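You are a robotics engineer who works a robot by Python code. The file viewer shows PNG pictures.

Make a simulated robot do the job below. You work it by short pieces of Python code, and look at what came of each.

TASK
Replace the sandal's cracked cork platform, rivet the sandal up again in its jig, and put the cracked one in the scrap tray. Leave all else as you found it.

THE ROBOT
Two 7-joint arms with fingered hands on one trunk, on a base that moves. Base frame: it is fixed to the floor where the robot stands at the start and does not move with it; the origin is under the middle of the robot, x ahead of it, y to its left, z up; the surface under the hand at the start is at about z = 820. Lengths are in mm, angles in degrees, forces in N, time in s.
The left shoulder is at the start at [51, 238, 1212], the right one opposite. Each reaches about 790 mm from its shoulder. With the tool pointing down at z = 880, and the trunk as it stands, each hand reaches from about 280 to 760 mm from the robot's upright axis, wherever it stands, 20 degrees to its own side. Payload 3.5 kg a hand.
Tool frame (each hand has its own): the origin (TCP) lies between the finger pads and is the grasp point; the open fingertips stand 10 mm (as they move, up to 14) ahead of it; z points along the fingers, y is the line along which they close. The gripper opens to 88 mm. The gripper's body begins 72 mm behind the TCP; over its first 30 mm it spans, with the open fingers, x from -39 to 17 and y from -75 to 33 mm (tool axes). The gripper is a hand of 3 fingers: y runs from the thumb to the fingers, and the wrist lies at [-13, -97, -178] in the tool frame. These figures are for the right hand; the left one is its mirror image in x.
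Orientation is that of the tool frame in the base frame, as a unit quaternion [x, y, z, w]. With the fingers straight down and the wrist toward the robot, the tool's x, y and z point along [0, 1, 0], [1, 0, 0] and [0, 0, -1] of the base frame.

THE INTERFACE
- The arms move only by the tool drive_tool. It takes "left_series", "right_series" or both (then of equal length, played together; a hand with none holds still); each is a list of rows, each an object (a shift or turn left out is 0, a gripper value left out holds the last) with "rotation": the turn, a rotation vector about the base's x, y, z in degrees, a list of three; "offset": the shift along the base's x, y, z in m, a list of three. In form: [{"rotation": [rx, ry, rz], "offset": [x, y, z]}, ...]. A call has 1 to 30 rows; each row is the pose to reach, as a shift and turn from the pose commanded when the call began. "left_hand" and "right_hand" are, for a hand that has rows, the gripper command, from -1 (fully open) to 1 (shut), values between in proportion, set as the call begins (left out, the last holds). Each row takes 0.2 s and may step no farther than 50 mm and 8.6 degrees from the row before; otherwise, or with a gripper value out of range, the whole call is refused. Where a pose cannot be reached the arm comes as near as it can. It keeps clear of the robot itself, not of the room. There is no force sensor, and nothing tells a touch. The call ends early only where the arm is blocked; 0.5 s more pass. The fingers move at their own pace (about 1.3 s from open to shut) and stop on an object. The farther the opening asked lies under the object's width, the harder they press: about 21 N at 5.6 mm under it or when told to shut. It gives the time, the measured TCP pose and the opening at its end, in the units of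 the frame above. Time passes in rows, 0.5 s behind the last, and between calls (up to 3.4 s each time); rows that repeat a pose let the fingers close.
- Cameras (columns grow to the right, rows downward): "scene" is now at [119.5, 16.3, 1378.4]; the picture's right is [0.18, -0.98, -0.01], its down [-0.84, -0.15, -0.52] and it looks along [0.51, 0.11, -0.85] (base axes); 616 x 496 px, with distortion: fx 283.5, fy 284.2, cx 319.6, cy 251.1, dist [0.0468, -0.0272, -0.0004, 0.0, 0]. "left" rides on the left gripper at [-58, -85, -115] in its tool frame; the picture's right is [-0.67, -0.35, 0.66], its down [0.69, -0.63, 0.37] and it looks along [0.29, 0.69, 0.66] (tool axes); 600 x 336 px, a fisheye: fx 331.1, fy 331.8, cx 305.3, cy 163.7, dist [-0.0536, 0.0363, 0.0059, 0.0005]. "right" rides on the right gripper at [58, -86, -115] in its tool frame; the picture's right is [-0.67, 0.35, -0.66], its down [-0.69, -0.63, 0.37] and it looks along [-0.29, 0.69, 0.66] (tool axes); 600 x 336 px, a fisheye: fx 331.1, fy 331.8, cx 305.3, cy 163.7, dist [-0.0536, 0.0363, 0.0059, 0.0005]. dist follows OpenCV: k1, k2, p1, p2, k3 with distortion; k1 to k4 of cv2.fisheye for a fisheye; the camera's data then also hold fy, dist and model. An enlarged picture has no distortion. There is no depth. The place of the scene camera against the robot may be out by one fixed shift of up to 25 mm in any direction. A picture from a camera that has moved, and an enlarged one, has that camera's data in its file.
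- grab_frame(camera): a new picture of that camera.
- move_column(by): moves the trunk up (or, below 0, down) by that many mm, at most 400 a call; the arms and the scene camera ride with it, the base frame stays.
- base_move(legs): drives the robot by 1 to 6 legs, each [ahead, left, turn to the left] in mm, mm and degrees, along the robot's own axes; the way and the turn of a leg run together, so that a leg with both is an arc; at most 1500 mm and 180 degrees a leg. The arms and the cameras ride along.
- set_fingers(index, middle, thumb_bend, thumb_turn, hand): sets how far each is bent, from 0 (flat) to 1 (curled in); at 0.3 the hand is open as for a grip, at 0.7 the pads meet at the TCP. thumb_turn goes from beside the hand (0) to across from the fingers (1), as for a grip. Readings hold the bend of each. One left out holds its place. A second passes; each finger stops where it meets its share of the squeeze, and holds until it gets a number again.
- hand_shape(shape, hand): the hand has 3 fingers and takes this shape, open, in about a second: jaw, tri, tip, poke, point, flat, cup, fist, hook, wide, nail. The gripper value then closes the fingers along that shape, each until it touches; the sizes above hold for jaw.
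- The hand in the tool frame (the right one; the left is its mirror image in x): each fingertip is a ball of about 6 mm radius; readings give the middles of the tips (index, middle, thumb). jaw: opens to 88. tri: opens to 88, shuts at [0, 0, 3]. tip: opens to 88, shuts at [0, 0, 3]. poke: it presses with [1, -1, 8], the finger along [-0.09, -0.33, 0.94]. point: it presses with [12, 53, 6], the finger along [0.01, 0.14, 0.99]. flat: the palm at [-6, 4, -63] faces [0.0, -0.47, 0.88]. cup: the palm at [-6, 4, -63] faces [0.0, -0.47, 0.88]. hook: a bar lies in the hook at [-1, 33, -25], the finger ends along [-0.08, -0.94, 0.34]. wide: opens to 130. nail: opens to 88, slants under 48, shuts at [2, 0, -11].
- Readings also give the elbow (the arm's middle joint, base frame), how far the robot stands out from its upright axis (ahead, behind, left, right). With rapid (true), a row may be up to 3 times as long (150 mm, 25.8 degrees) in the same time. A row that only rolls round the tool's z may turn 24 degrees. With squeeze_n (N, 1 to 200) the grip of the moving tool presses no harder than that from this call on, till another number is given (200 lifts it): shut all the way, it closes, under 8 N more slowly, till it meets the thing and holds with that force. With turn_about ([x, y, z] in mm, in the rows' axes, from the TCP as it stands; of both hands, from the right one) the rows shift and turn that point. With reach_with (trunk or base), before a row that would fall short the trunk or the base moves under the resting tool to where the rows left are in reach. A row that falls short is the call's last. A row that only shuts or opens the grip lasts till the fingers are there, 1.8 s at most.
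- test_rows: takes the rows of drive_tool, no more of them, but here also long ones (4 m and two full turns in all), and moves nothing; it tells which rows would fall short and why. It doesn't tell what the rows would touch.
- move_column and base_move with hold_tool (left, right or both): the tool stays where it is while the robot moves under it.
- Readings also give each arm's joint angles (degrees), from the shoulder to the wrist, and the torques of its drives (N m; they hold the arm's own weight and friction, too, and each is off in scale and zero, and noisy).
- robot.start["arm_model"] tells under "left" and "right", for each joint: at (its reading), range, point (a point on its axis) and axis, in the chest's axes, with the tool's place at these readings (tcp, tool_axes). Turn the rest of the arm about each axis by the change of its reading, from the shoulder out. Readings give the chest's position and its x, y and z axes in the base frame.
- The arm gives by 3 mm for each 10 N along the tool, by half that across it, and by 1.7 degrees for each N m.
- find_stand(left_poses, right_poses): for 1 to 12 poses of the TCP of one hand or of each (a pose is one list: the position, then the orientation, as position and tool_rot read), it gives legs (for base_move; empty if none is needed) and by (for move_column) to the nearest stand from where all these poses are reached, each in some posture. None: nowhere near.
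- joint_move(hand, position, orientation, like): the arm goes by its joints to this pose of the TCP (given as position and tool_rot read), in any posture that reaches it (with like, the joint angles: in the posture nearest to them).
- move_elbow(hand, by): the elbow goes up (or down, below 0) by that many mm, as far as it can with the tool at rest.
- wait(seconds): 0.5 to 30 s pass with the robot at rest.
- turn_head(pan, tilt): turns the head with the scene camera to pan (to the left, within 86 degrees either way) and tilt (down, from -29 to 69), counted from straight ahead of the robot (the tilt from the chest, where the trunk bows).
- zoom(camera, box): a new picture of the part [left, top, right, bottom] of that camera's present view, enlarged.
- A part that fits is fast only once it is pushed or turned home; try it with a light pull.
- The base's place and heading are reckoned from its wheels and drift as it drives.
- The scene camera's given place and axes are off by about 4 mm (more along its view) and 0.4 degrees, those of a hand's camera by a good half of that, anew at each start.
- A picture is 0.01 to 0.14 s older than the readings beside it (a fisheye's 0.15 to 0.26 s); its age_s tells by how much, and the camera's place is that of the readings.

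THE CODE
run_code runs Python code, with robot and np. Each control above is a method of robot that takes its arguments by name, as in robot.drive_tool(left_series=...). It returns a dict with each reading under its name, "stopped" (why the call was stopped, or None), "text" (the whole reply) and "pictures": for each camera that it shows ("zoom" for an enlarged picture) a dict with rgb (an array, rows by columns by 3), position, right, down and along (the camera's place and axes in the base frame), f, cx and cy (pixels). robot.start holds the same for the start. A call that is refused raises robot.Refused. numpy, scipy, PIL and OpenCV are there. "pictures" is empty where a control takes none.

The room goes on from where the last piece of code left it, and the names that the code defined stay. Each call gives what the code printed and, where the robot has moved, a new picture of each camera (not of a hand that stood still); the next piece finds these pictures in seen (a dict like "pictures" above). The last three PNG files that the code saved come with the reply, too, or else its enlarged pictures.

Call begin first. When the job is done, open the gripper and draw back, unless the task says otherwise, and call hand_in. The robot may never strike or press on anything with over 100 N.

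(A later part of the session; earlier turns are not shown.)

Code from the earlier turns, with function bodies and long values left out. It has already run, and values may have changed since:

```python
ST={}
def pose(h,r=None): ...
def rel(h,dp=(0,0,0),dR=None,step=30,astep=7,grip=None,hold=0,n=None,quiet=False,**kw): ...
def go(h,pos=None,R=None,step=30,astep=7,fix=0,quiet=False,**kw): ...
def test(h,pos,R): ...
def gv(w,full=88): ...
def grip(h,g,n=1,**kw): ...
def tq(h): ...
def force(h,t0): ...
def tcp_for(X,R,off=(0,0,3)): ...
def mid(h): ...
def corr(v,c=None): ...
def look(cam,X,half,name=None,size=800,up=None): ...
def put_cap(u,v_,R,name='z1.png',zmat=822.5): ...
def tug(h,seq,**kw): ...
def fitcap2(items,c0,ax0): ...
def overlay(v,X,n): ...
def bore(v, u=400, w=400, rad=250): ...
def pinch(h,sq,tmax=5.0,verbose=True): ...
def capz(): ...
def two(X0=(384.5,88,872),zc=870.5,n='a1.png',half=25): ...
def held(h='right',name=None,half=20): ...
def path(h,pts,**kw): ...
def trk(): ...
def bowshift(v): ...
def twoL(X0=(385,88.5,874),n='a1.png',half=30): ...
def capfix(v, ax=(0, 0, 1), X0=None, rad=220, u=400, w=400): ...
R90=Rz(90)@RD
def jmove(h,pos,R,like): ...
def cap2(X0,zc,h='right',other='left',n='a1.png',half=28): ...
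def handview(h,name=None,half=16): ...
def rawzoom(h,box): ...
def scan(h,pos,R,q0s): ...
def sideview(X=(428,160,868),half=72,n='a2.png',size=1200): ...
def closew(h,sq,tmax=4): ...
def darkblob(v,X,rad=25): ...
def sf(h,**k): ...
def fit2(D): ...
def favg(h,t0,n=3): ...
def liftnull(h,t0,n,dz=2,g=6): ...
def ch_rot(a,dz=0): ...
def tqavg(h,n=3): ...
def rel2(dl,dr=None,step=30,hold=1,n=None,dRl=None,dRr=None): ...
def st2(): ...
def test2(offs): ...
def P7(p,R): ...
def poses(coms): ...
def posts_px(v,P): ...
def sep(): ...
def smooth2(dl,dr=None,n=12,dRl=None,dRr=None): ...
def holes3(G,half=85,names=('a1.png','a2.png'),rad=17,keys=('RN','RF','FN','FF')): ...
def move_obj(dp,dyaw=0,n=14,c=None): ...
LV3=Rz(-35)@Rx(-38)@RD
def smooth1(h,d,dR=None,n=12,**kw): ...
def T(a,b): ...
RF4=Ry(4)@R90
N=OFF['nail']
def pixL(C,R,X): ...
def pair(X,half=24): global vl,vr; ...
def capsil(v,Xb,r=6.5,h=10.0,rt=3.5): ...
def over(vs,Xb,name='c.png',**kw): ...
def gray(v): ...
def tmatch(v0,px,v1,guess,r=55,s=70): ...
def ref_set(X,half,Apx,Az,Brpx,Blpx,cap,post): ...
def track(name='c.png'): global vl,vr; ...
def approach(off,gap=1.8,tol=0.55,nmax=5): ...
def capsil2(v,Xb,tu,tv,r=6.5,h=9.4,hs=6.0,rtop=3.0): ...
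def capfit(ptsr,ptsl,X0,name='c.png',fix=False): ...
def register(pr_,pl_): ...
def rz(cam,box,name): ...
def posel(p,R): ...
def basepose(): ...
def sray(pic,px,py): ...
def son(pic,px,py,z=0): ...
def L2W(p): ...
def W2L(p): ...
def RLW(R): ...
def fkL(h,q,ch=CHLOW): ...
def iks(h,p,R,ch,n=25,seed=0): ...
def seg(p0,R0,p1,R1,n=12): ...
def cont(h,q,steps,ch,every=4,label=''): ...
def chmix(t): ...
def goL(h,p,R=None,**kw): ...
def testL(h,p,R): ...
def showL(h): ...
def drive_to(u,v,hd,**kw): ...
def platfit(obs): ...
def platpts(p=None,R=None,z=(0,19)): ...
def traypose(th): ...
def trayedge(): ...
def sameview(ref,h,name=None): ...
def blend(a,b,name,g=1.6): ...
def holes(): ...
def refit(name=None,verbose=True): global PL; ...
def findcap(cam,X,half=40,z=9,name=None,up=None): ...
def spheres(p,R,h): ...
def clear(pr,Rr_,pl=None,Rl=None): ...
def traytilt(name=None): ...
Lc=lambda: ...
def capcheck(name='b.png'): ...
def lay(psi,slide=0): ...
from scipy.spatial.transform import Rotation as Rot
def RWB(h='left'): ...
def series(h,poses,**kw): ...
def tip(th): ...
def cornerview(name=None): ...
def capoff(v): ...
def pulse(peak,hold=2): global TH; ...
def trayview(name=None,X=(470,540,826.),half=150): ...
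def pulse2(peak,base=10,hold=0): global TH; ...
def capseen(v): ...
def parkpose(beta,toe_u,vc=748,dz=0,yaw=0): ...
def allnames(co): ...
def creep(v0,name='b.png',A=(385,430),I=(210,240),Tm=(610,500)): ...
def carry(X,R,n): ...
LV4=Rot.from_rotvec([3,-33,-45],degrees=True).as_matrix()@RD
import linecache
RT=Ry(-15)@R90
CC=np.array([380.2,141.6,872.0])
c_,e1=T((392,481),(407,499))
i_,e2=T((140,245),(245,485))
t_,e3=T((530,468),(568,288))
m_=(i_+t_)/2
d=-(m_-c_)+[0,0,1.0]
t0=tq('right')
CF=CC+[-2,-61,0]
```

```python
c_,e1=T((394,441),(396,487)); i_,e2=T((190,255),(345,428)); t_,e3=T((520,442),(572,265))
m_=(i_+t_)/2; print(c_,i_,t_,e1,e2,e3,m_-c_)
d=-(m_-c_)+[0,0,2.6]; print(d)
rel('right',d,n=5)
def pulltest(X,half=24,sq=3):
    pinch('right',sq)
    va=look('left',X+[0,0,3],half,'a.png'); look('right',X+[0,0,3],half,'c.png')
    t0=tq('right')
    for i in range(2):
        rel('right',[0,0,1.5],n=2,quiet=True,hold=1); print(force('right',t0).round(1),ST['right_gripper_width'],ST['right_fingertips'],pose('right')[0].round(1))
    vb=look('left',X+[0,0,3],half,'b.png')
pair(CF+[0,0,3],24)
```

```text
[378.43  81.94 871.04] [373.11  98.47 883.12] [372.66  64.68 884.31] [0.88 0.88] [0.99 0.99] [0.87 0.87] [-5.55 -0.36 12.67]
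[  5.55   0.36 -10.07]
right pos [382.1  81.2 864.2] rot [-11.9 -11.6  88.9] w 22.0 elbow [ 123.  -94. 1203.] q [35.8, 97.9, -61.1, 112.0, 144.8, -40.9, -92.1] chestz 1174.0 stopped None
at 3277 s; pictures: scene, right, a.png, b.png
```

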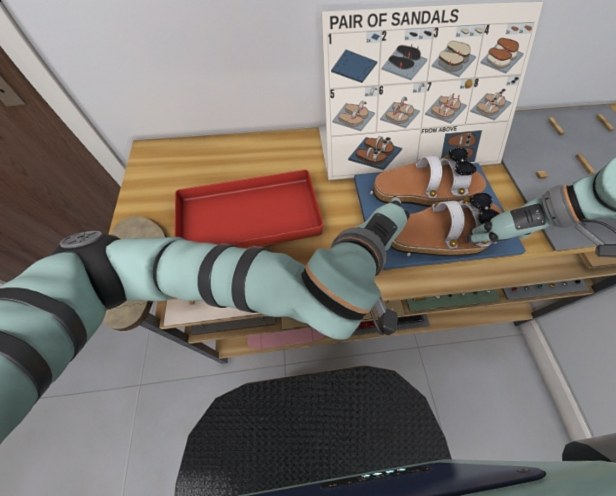

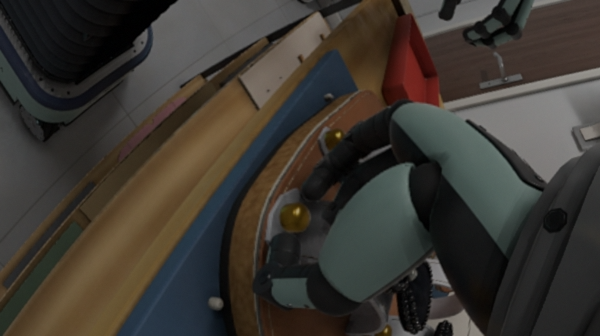

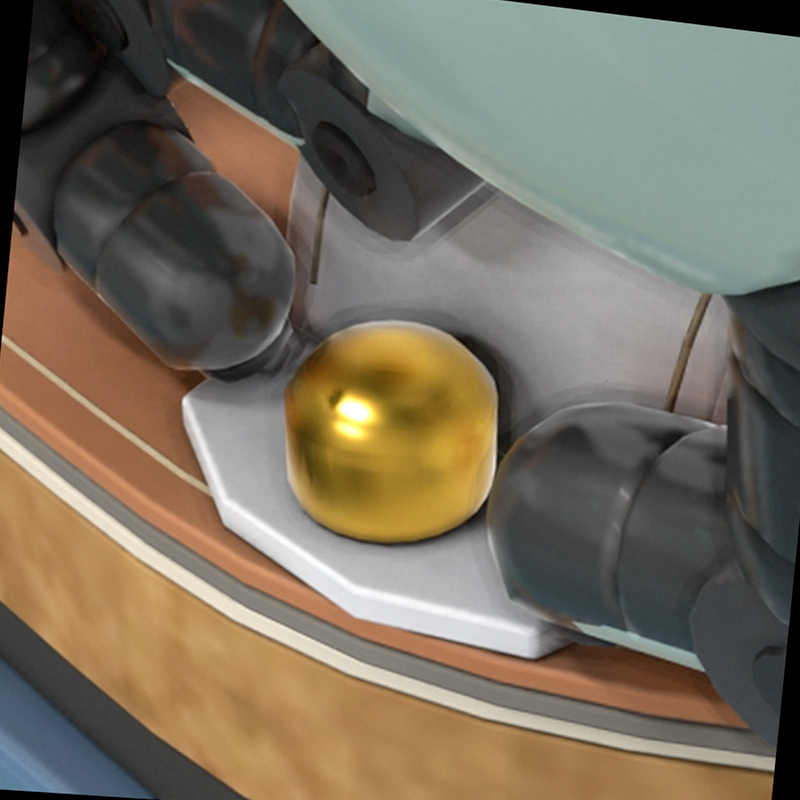

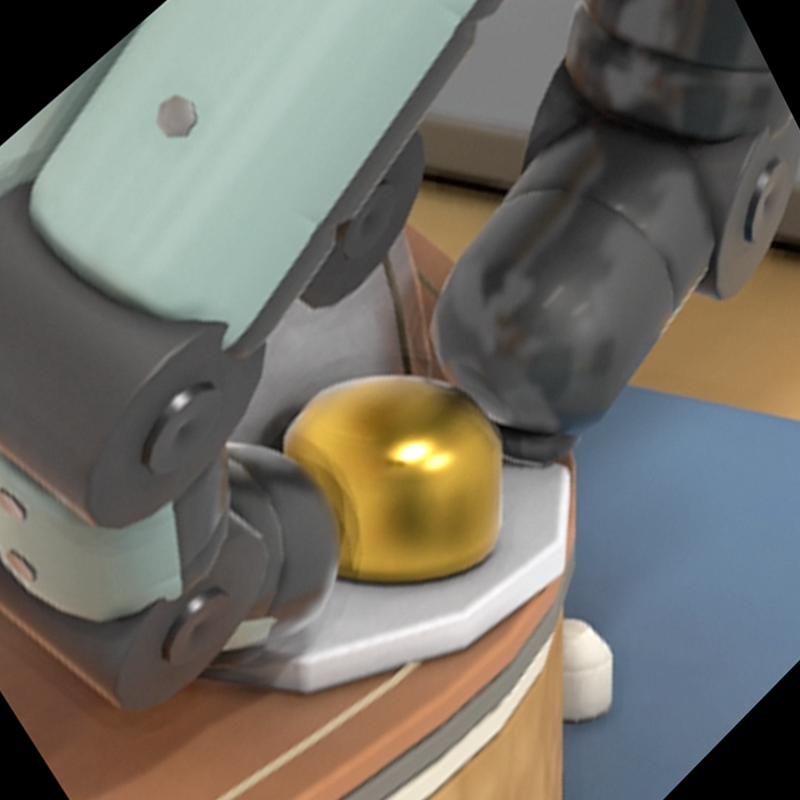

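```python
rel('right',[0,0,0.7],n=2,quiet=True)
pulltest(CF)
```

```text
pinch [10.6, 10.5] [[2.4, 9.1, -11.2], [-7.4, -3.7, -43.7], [2.7, -12.2, -12.5]]
[-0.3 -0.8 -0.6] 9.8 [[2.0, 9.5, -11.4], [-7.4, -3.7, -43.7], [2.7, -12.2, -12.5]] [381.9  83.3 865.9]
[-0.2  0.1 -0.5] 8.7 [[2.7, 9.0, -9.8], [-7.4, -3.7, -43.7], [2.7, -12.2, -12.5]] [382.7  81.2 866.6]
at 3282 s; pictures: scene, right, a.png, c.png, b.png
```

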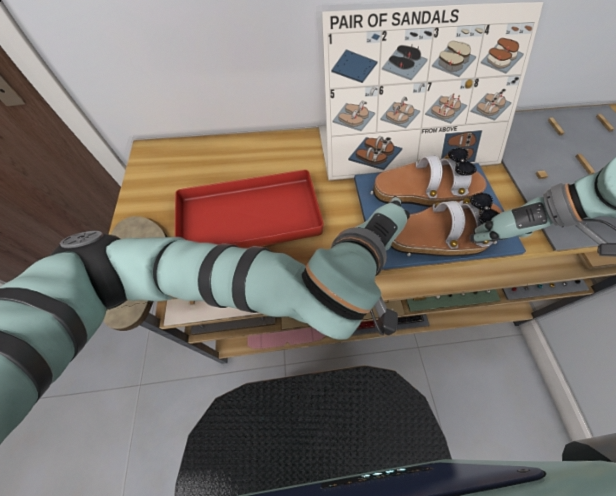

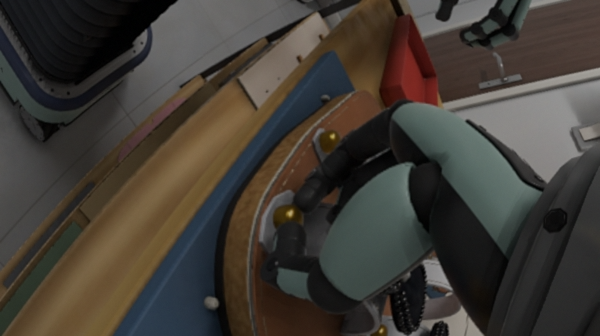

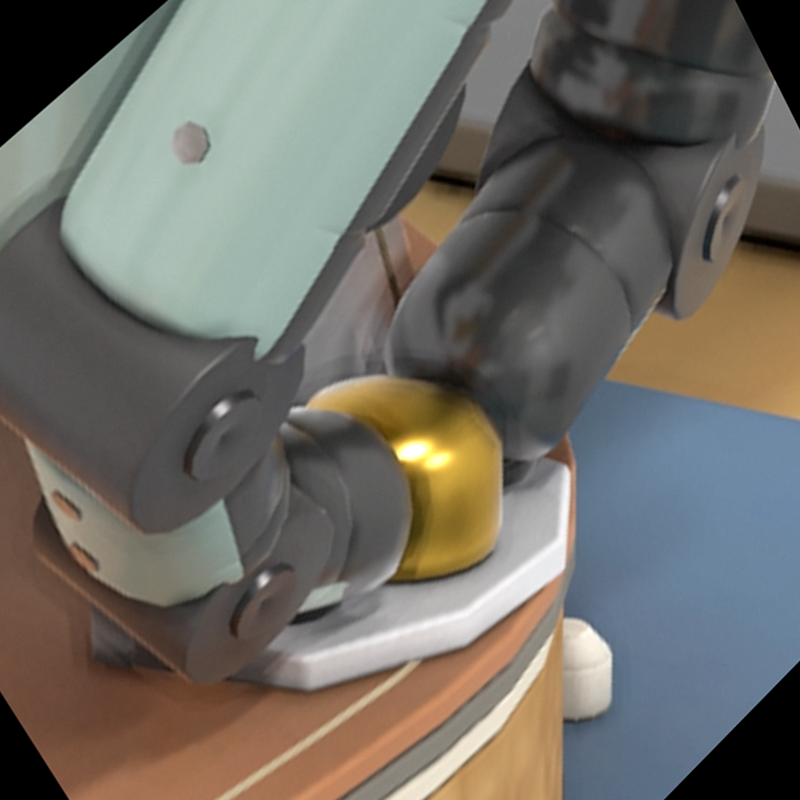

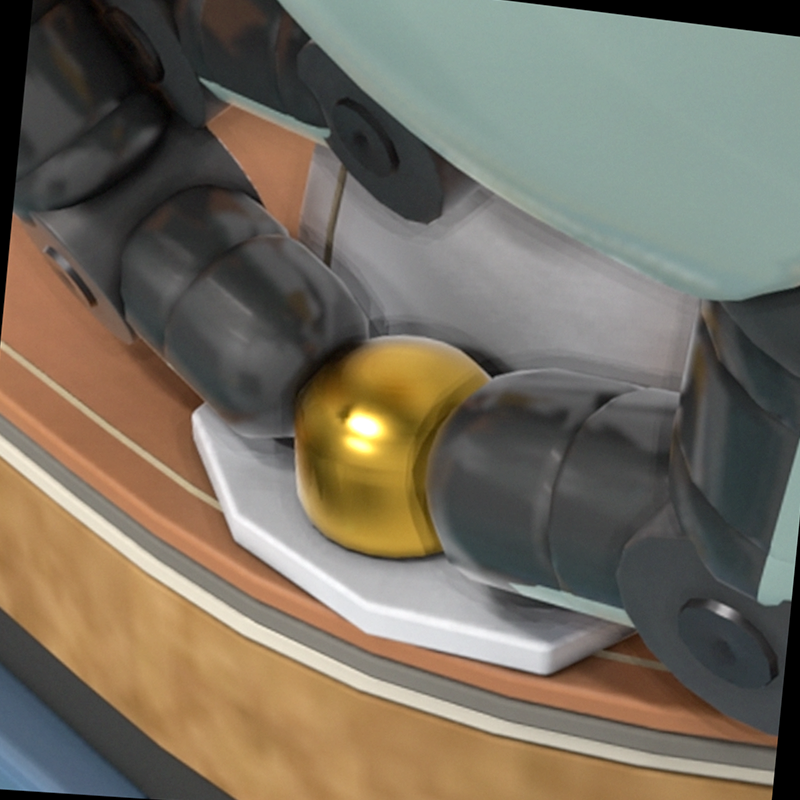

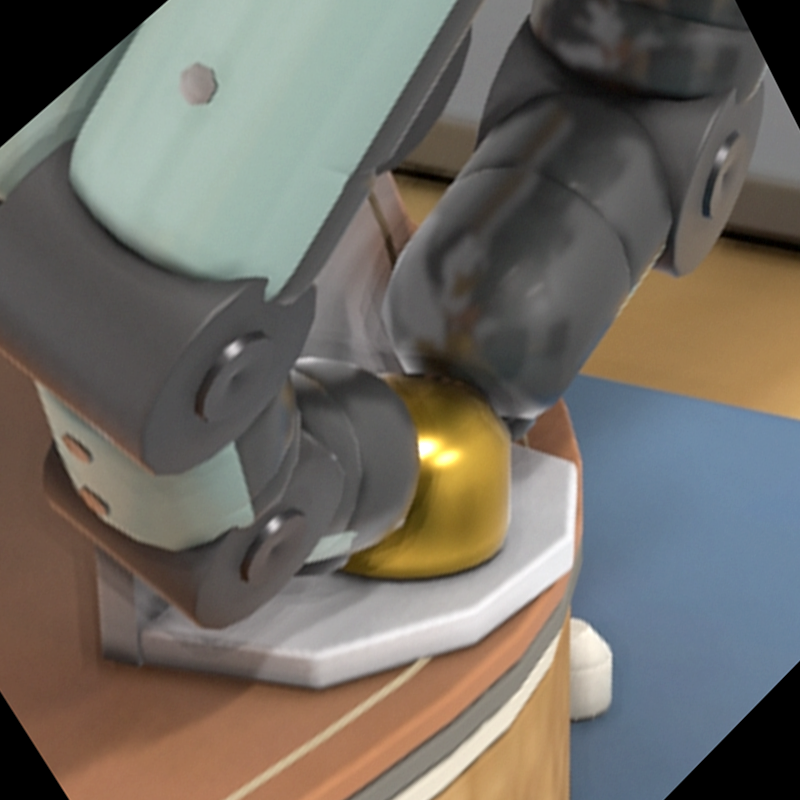

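```python
grip('right',gv(23),n=3,squeeze_n=5)
rel('right',[-5,0,15],step=5,quiet=True)
rel('right',[-12,0,35],step=10,quiet=True)
rel('right',[0,0,40],step=15,quiet=True)
print(Rot.from_matrix(RF4@R90.T).as_rotvec(degrees=True))
CRF=CC+[87,1,0]; CFF=CC+[89,-61,0]
test('right',tcp_for(CRF+[1,0,2],RF4,N),RF4)
go('left',np.array([430,340,965.]),LV4,step=15,astep=5,quiet=True)
go('left',np.array([497,345,945.]),LV3,step=15,astep=5,quiet=True)
go('left',np.array([487,304,926.]),LV3,step=15)
go('right',tcp_for(CRF+[2,0,85],RF4,N),RF4,step=20,quiet=True)
go('right',tcp_for(CRF+[2,0,28],RF4,N),RF4,step=12)
pair(CRF+[0,0,14],42); print(mid('right'))
```

```text
grip 0.477 w 23.2 [0.7, 0.93, 0.5, 1.0] [[2.0, 17.8, -10.3], [-7.2, -2.8, -40.6], [1.9, -19.2, -11.0]] [382.3  82.  867.9]
[0. 4. 0.]
every row is in reach
right fingertips at the last pose, as now bent (base frame): [[512.0, 29.0, 873.0], [515.0, 5.0, 902.0], [499.0, -5.0, 874.0]]
left pos [486.5 303.9 926.8] rot [-36.7  11.6 -33.8] w 21.9 elbow [ 353.  717. 1073.] q [71.6, 25.4, -66.9, 84.2, 86.2, -44.5, 56.5] chestz 1176.1 stopped None
right pos [471.4 143.6 887.1] rot [ 2.7  3.4 89.9] w 23.2 elbow [ 234.  -54. 1147.] q [58.3, 73.6, -64.0, 87.9, 144.8, -76.2, -53.9] chestz 1173.7 stopped None
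[469.73 143.64 898.33]
at 3297 s; pictures: scene, right, left, a.png, b.png
```

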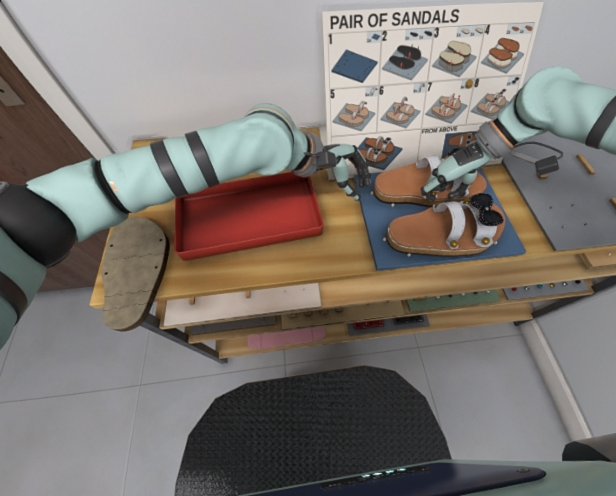

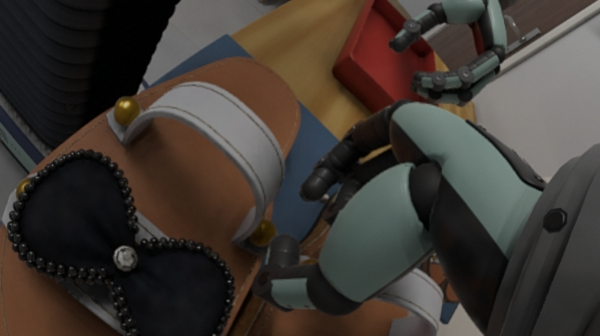

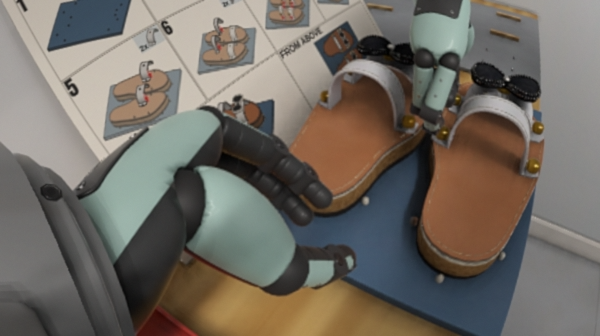

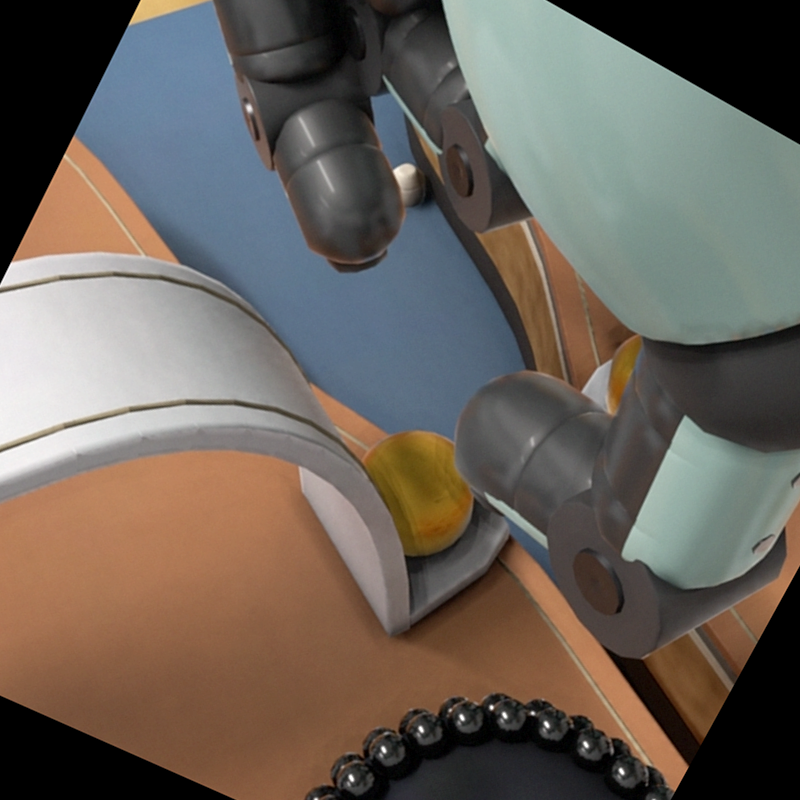

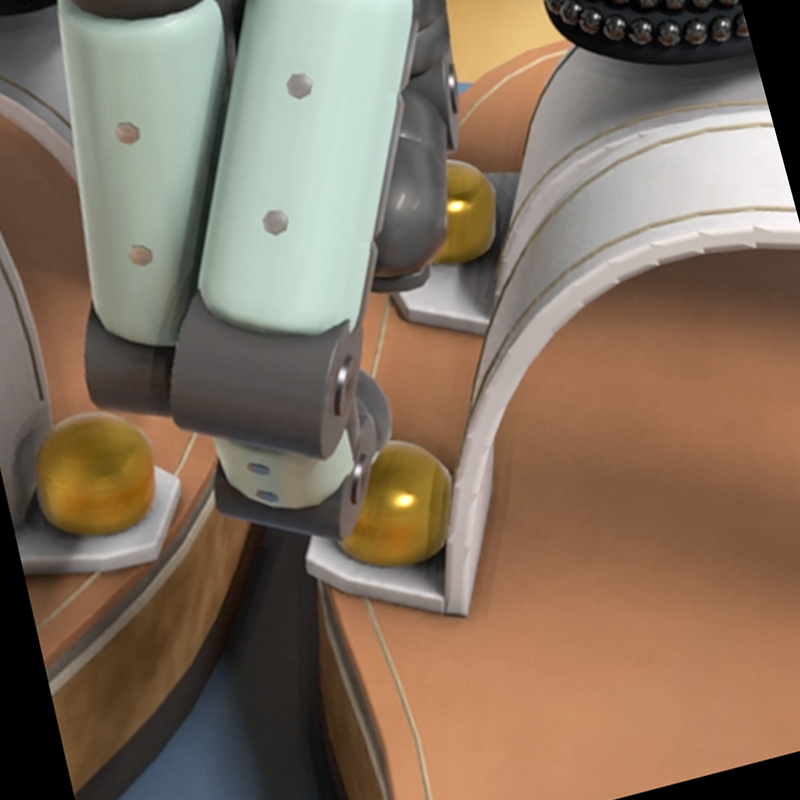

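```python
c_,e1=T((414,493),(396,503)); i_,e2=T((350,208),(322,425)); t_,e3=T((512,428),(385,220))
m_=(i_+t_)/2; print(c_,i_,t_,e1,e2,e3,m_-c_, mid('right')-c_)
d=-(m_-c_)+[1.2,0,9]; print(d)
rel('right',d,n=7)
pair(c_+[0,0,5],26)
```

```text
[467.95 140.66 870.58] [471.67 161.53 895.79] [470.85 126.59 897.74] [0.05 0.05] [0.42 0.42] [0.27 0.27] [ 3.31  3.4  26.18] [ 1.78  2.98 27.75]
[ -2.11  -3.4  -17.18]
right pos [469.7 140.  869. ] rot [ 2.7  3.4 89.9] w 23.2 elbow [ 231.  -48. 1137.] q [56.4, 72.6, -63.8, 86.5, 143.9, -75.3, -56.1] chestz 1173.7 stopped None
at 3300 s; pictures: scene, right, a.png, b.png
```

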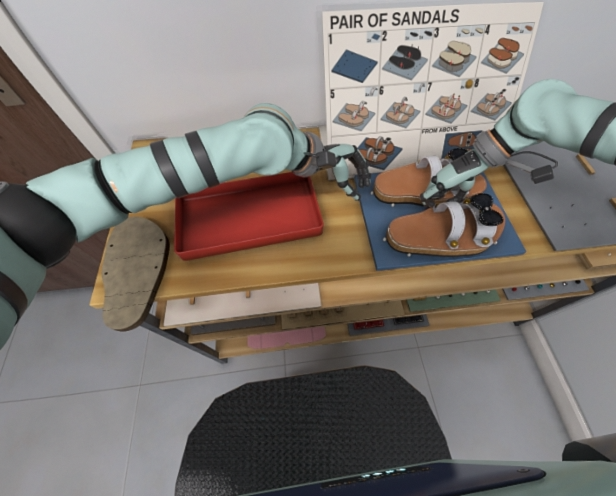

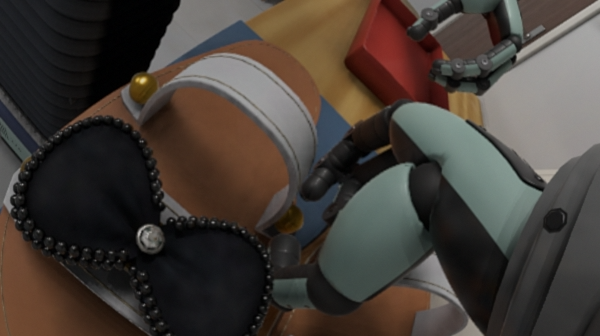

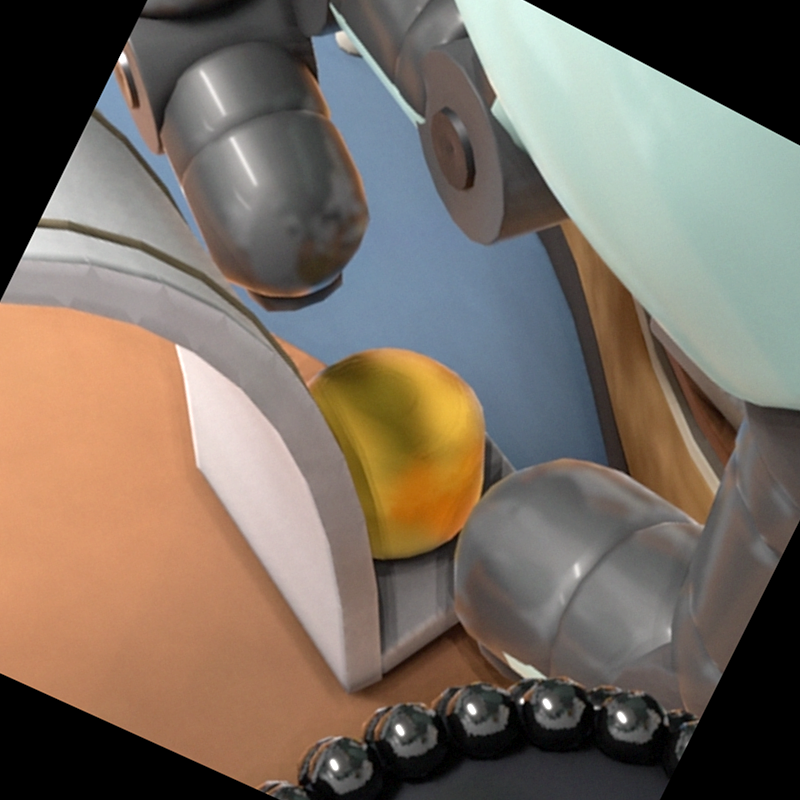

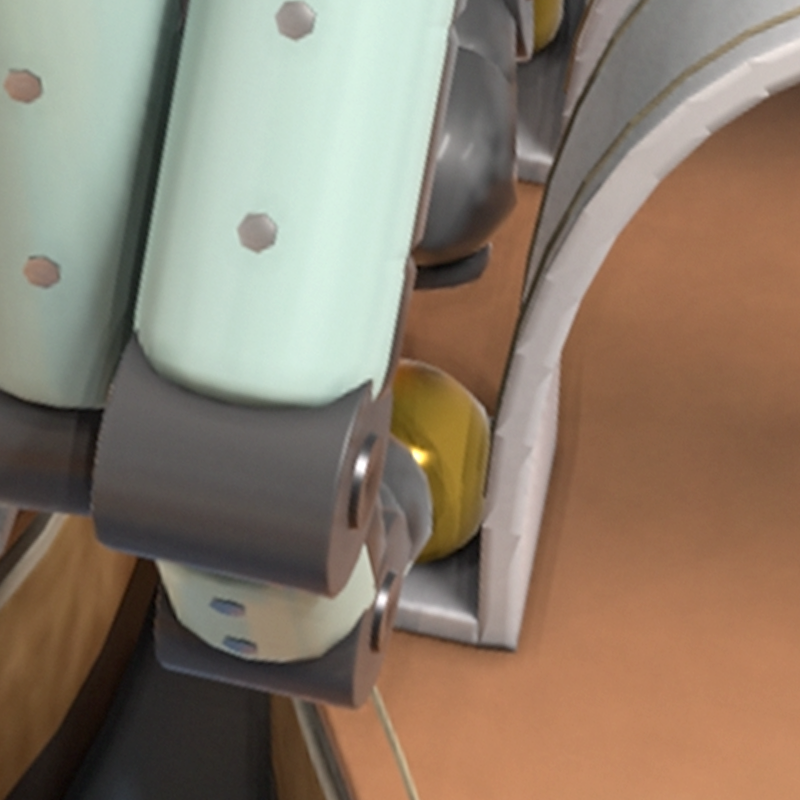

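```python
CRF=c_.copy()
rel('right',[-0.8,0,-6.4],n=4)
pinch('right',3)
look('right',CRF+[0,0,3],24,'a.png')
t0=tq('right')
for i in range(2):
    rel('right',[0,0,1.5],n=2,quiet=True,hold=1); print(force('right',t0).round(1),ST['right_gripper_width'],ST['right_fingertips'],pose('right')[0].round(1))
look('right',CRF+[0,0,3],24,'b.png'); look('left',CRF+[0,0,3],24,'c.png');
```

```text
right pos [468.8 139.9 862.6] rot [ 2.7  3.4 89.9] w 23.2 elbow [ 232.  -44. 1131.] q [55.7, 72.1, -63.8, 86.1, 143.4, -74.7, -56.6] chestz 1173.7 stopped None
pinch [13.7, 12.9] [[1.7, 13.1, -10.0], [-7.0, -2.7, -44.2], [2.8, -10.3, -12.0]]
[-0.1 -0.3 -0.2] 11.8 [[1.9, 12.2, -10.6], [-7.0, -2.7, -44.2], [2.8, -10.3, -12.0]] [469.3 140.9 863.7]
[-0.2 -1.2  0.9] 11.3 [[2.5, 10.9, -10.7], [-7.0, -2.7, -44.2], [2.8, -10.3, -12.0]] [468.7 139.7 866.7]
at 3308 s; pictures: scene, right, a.png, b.png, c.png
```

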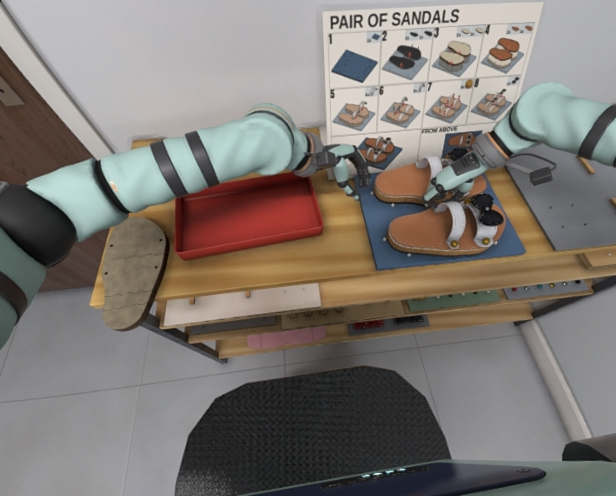

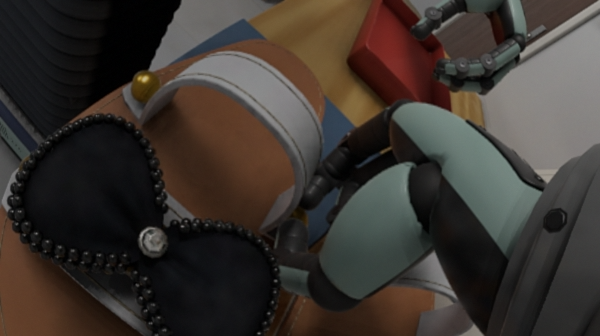

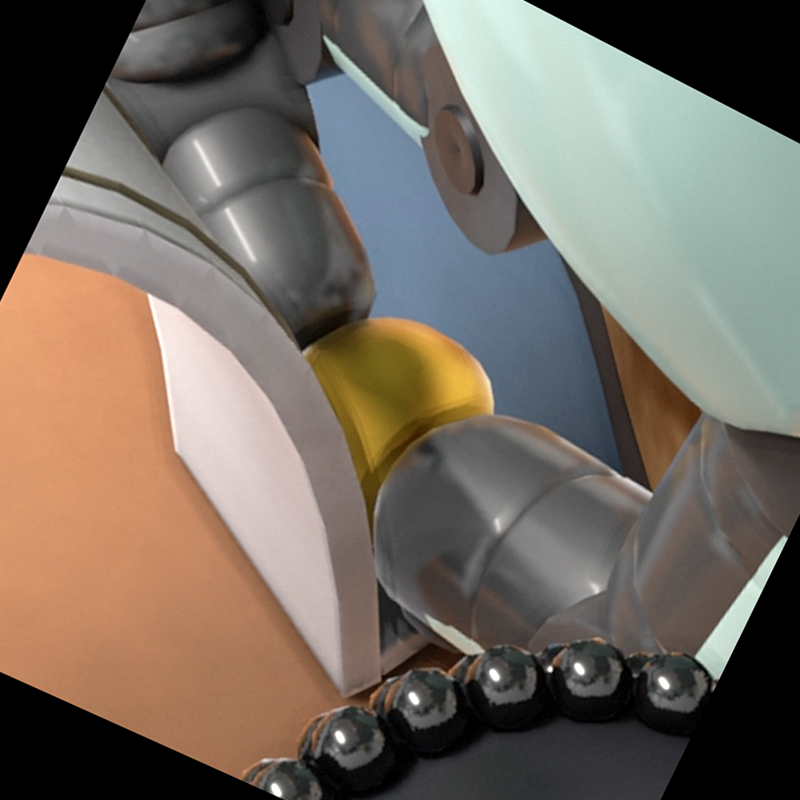

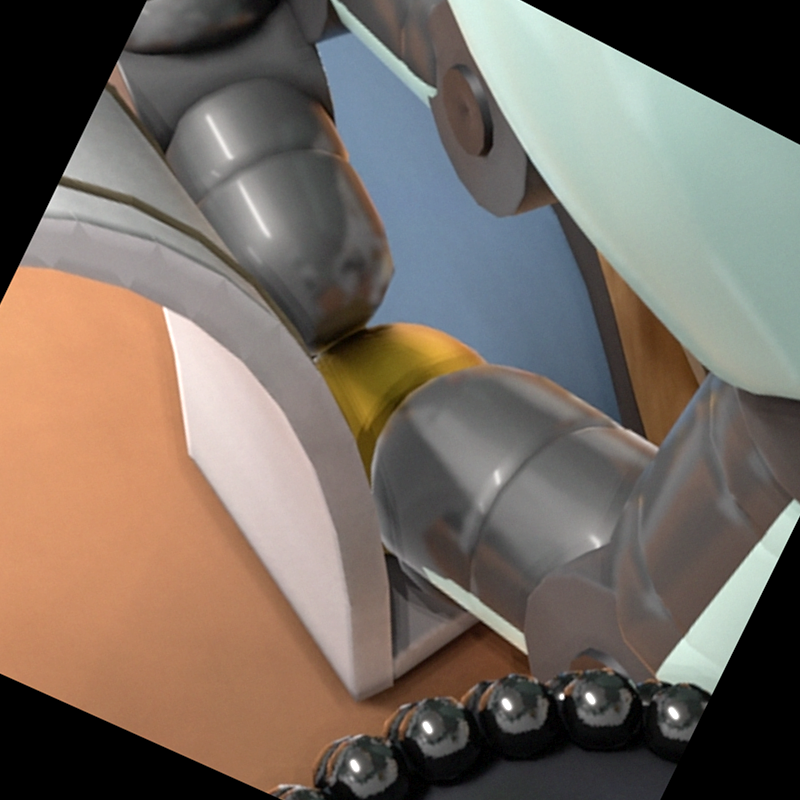

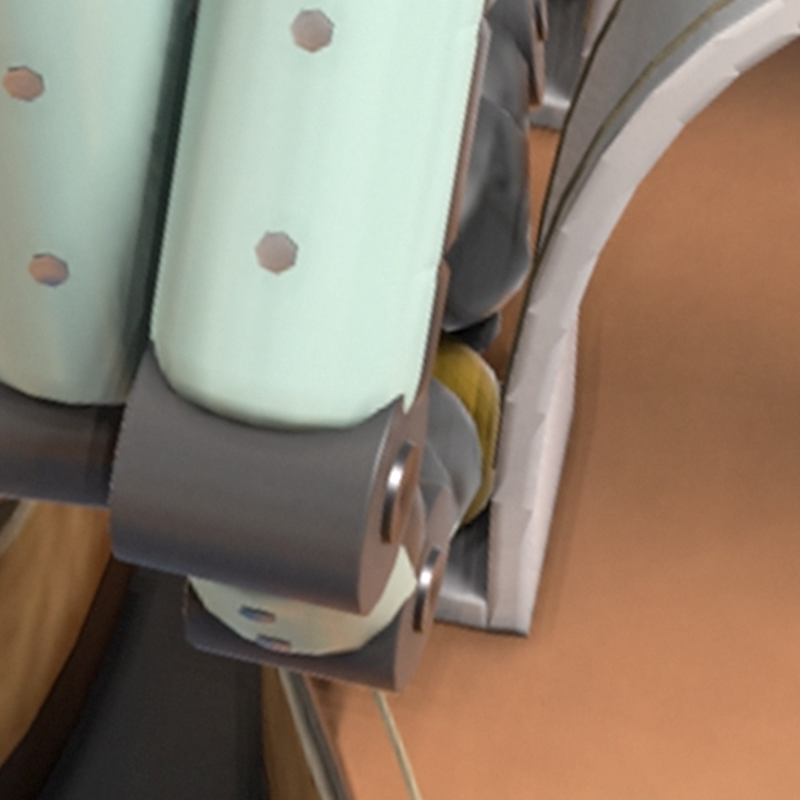

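```python
grip('right',gv(23),n=3,squeeze_n=5)
rel('right',[2,0,18],step=5,quiet=True)
rel('right',[3,0,50],step=12,quiet=True)
CFF=CRF+[2,-61,0]
go('right',tcp_for(CFF+[5,1,72],RF4,N),RF4,step=15,quiet=True)
go('right',tcp_for(CFF+[3,1,42],RF4,N),RF4,step=10)
pair(CFF+[0,0,22],48); print(mid('right'))
```

```text
grip 0.477 w 23.0 [0.71, 0.93, 0.5, 1.0] [[1.7, 17.0, -10.6], [-6.6, -3.8, -40.0], [2.5, -17.9, -11.8]] [468.7 139.7 866.6]
right pos [475.1  82.  900.7] rot [ 3.3  3.  89.9] w 23.0 elbow [ 220.  -59. 1154.] q [56.5, 76.6, -61.4, 79.6, 152.7, -85.7, -59.9] chestz 1176.1 stopped None
[473.49  81.89 912.03]
at 3316 s; pictures: scene, right, a.png, b.png
```

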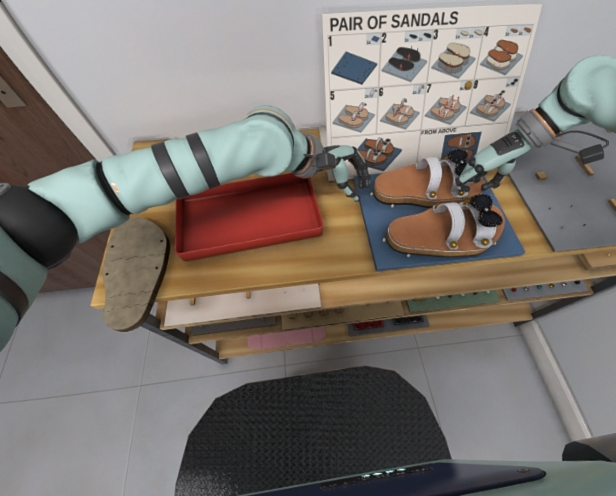

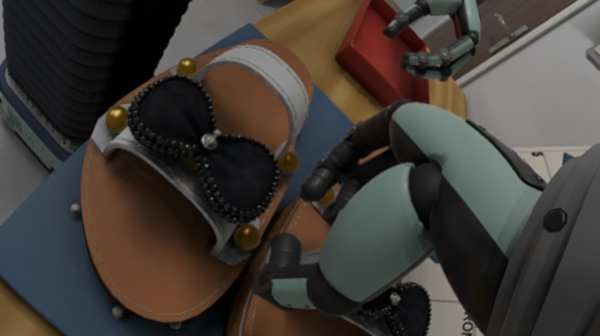

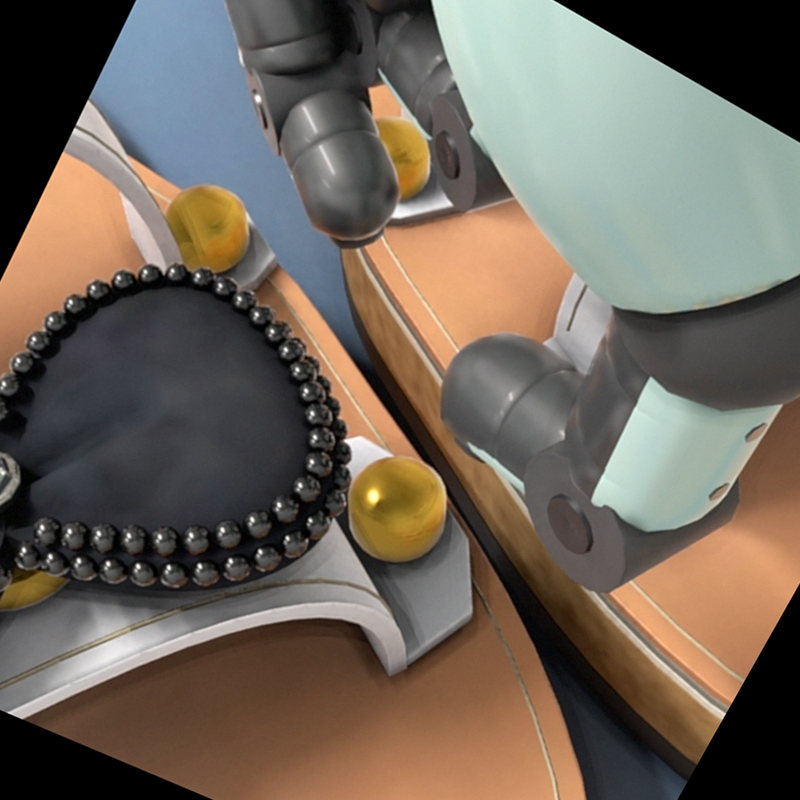

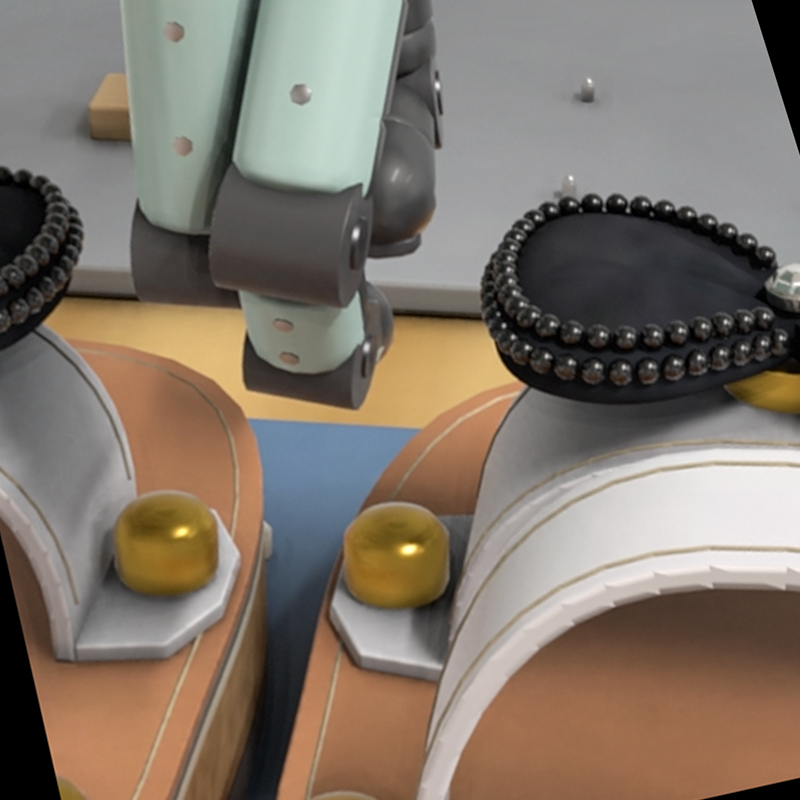

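```python
c_,e1=T((398,509),(396,555)); i_,e2=T((347,190),(335,315)); t_,e3=T((492,388),(382,195))
m_=(i_+t_)/2; print(c_,i_,t_,e1,e2,e3,m_-c_, mid('right')-c_)
d=-(m_-c_)+[1.2,0,10]; print(d)
rel('right',d,n=10)
pair(c_+[0,0,12],34)
```

```text
[469.87  78.83 869.85] [473.69  96.9  911.78] [473.13  63.92 911.72] [0.66 0.66] [1.41 1.41] [0.92 0.92] [ 3.54  1.58 41.9 ] [ 3.62  3.06 42.18]
[ -2.34  -1.58 -31.9 ]
right pos [470.8  78.1 870.6] rot [ 3.3  3.  89.9] w 23.0 elbow [ 222.  -54. 1136.] q [53.4, 74.3, -61.1, 77.5, 150.6, -83.5, -63.3] chestz 1176.1 stopped None
at 3319 s; pictures: scene, right, a.png, b.png
```

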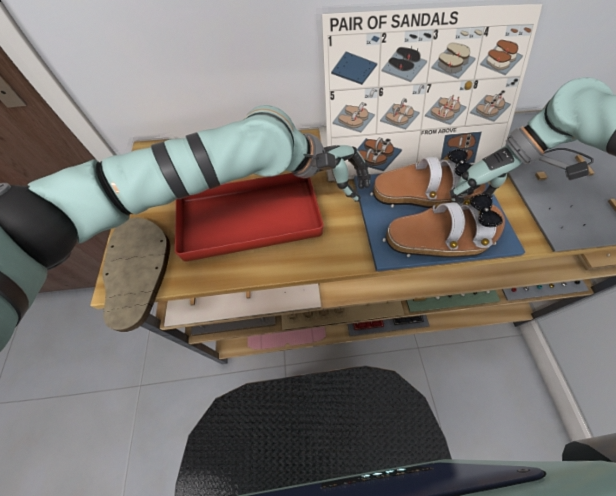

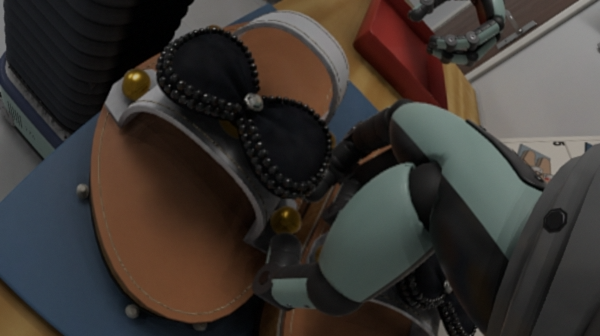

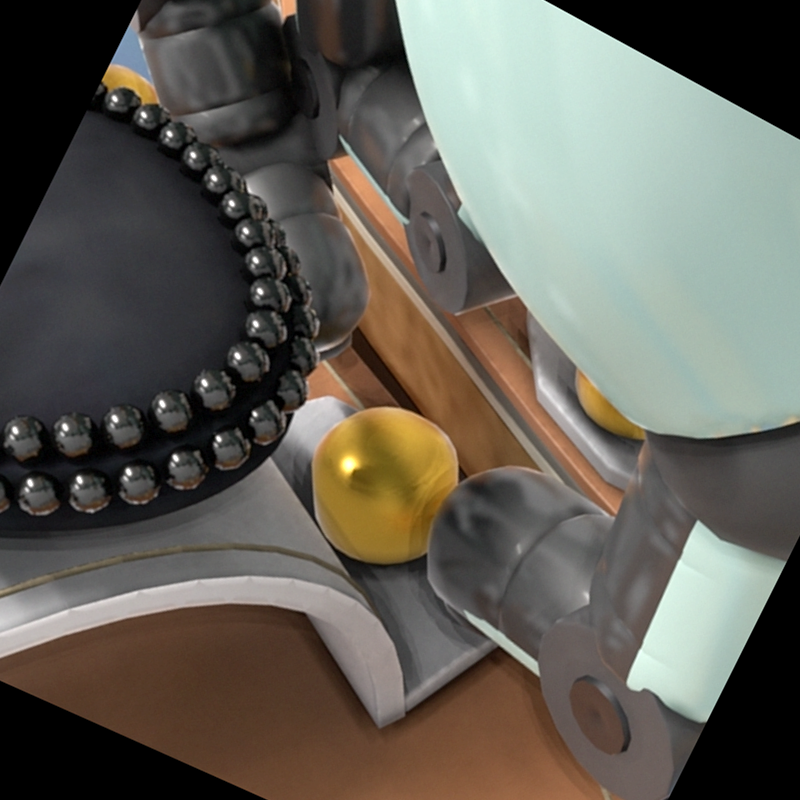

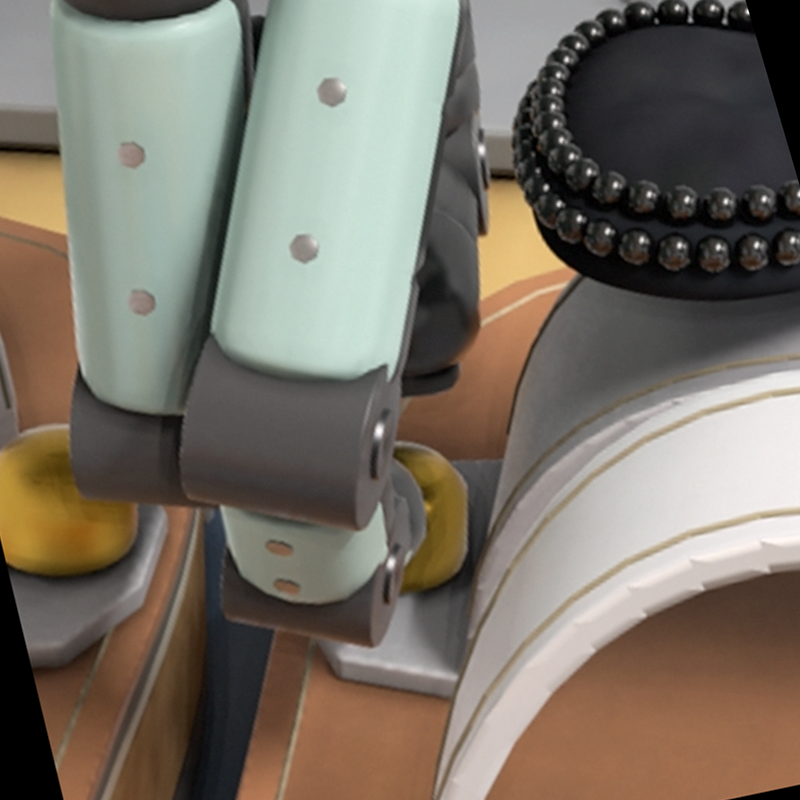

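```python
CFF=c_.copy()
rel('right',[-0.6,0,-7.2],n=4)
pinch('right',3)
look('right',CFF+[0,0,3],24,'a.png')
t0=tq('right')
for i in range(2):
    rel('right',[0,0,1.5],n=2,quiet=True,hold=1); print(force('right',t0).round(1),ST['right_gripper_width'],ST['right_fingertips'],pose('right')[0].round(1))
look('right',CFF+[0,0,3],24,'b.png'); look('left',CFF+[0,0,3],24,'c.png');
```

```text
right pos [470.7  78.5 863.2] rot [ 3.3  3.  89.9] w 23.0 elbow [ 221.  -58. 1134.] q [52.6, 73.7, -61.1, 77.1, 150.1, -82.8, -64.0] chestz 1176.2 stopped None
pinch [10.9, 10.8] [[2.2, 11.0, -10.6], [-6.9, -3.1, -44.2], [2.0, -10.5, -12.1]]
[-0.4 -0.1 -1. ] 10.4 [[2.2, 11.0, -10.6], [-6.9, -3.1, -44.2], [2.0, -10.5, -12.1]] [470.   79.7 863.9]
[-0.   0.9 -0.5] 10.3 [[1.1, 10.2, -11.4], [-6.9, -3.1, -44.2], [2.0, -10.5, -12.1]] [471.5  79.5 864.8]
at 3324 s; pictures: scene, right, a.png, b.png, c.png
```

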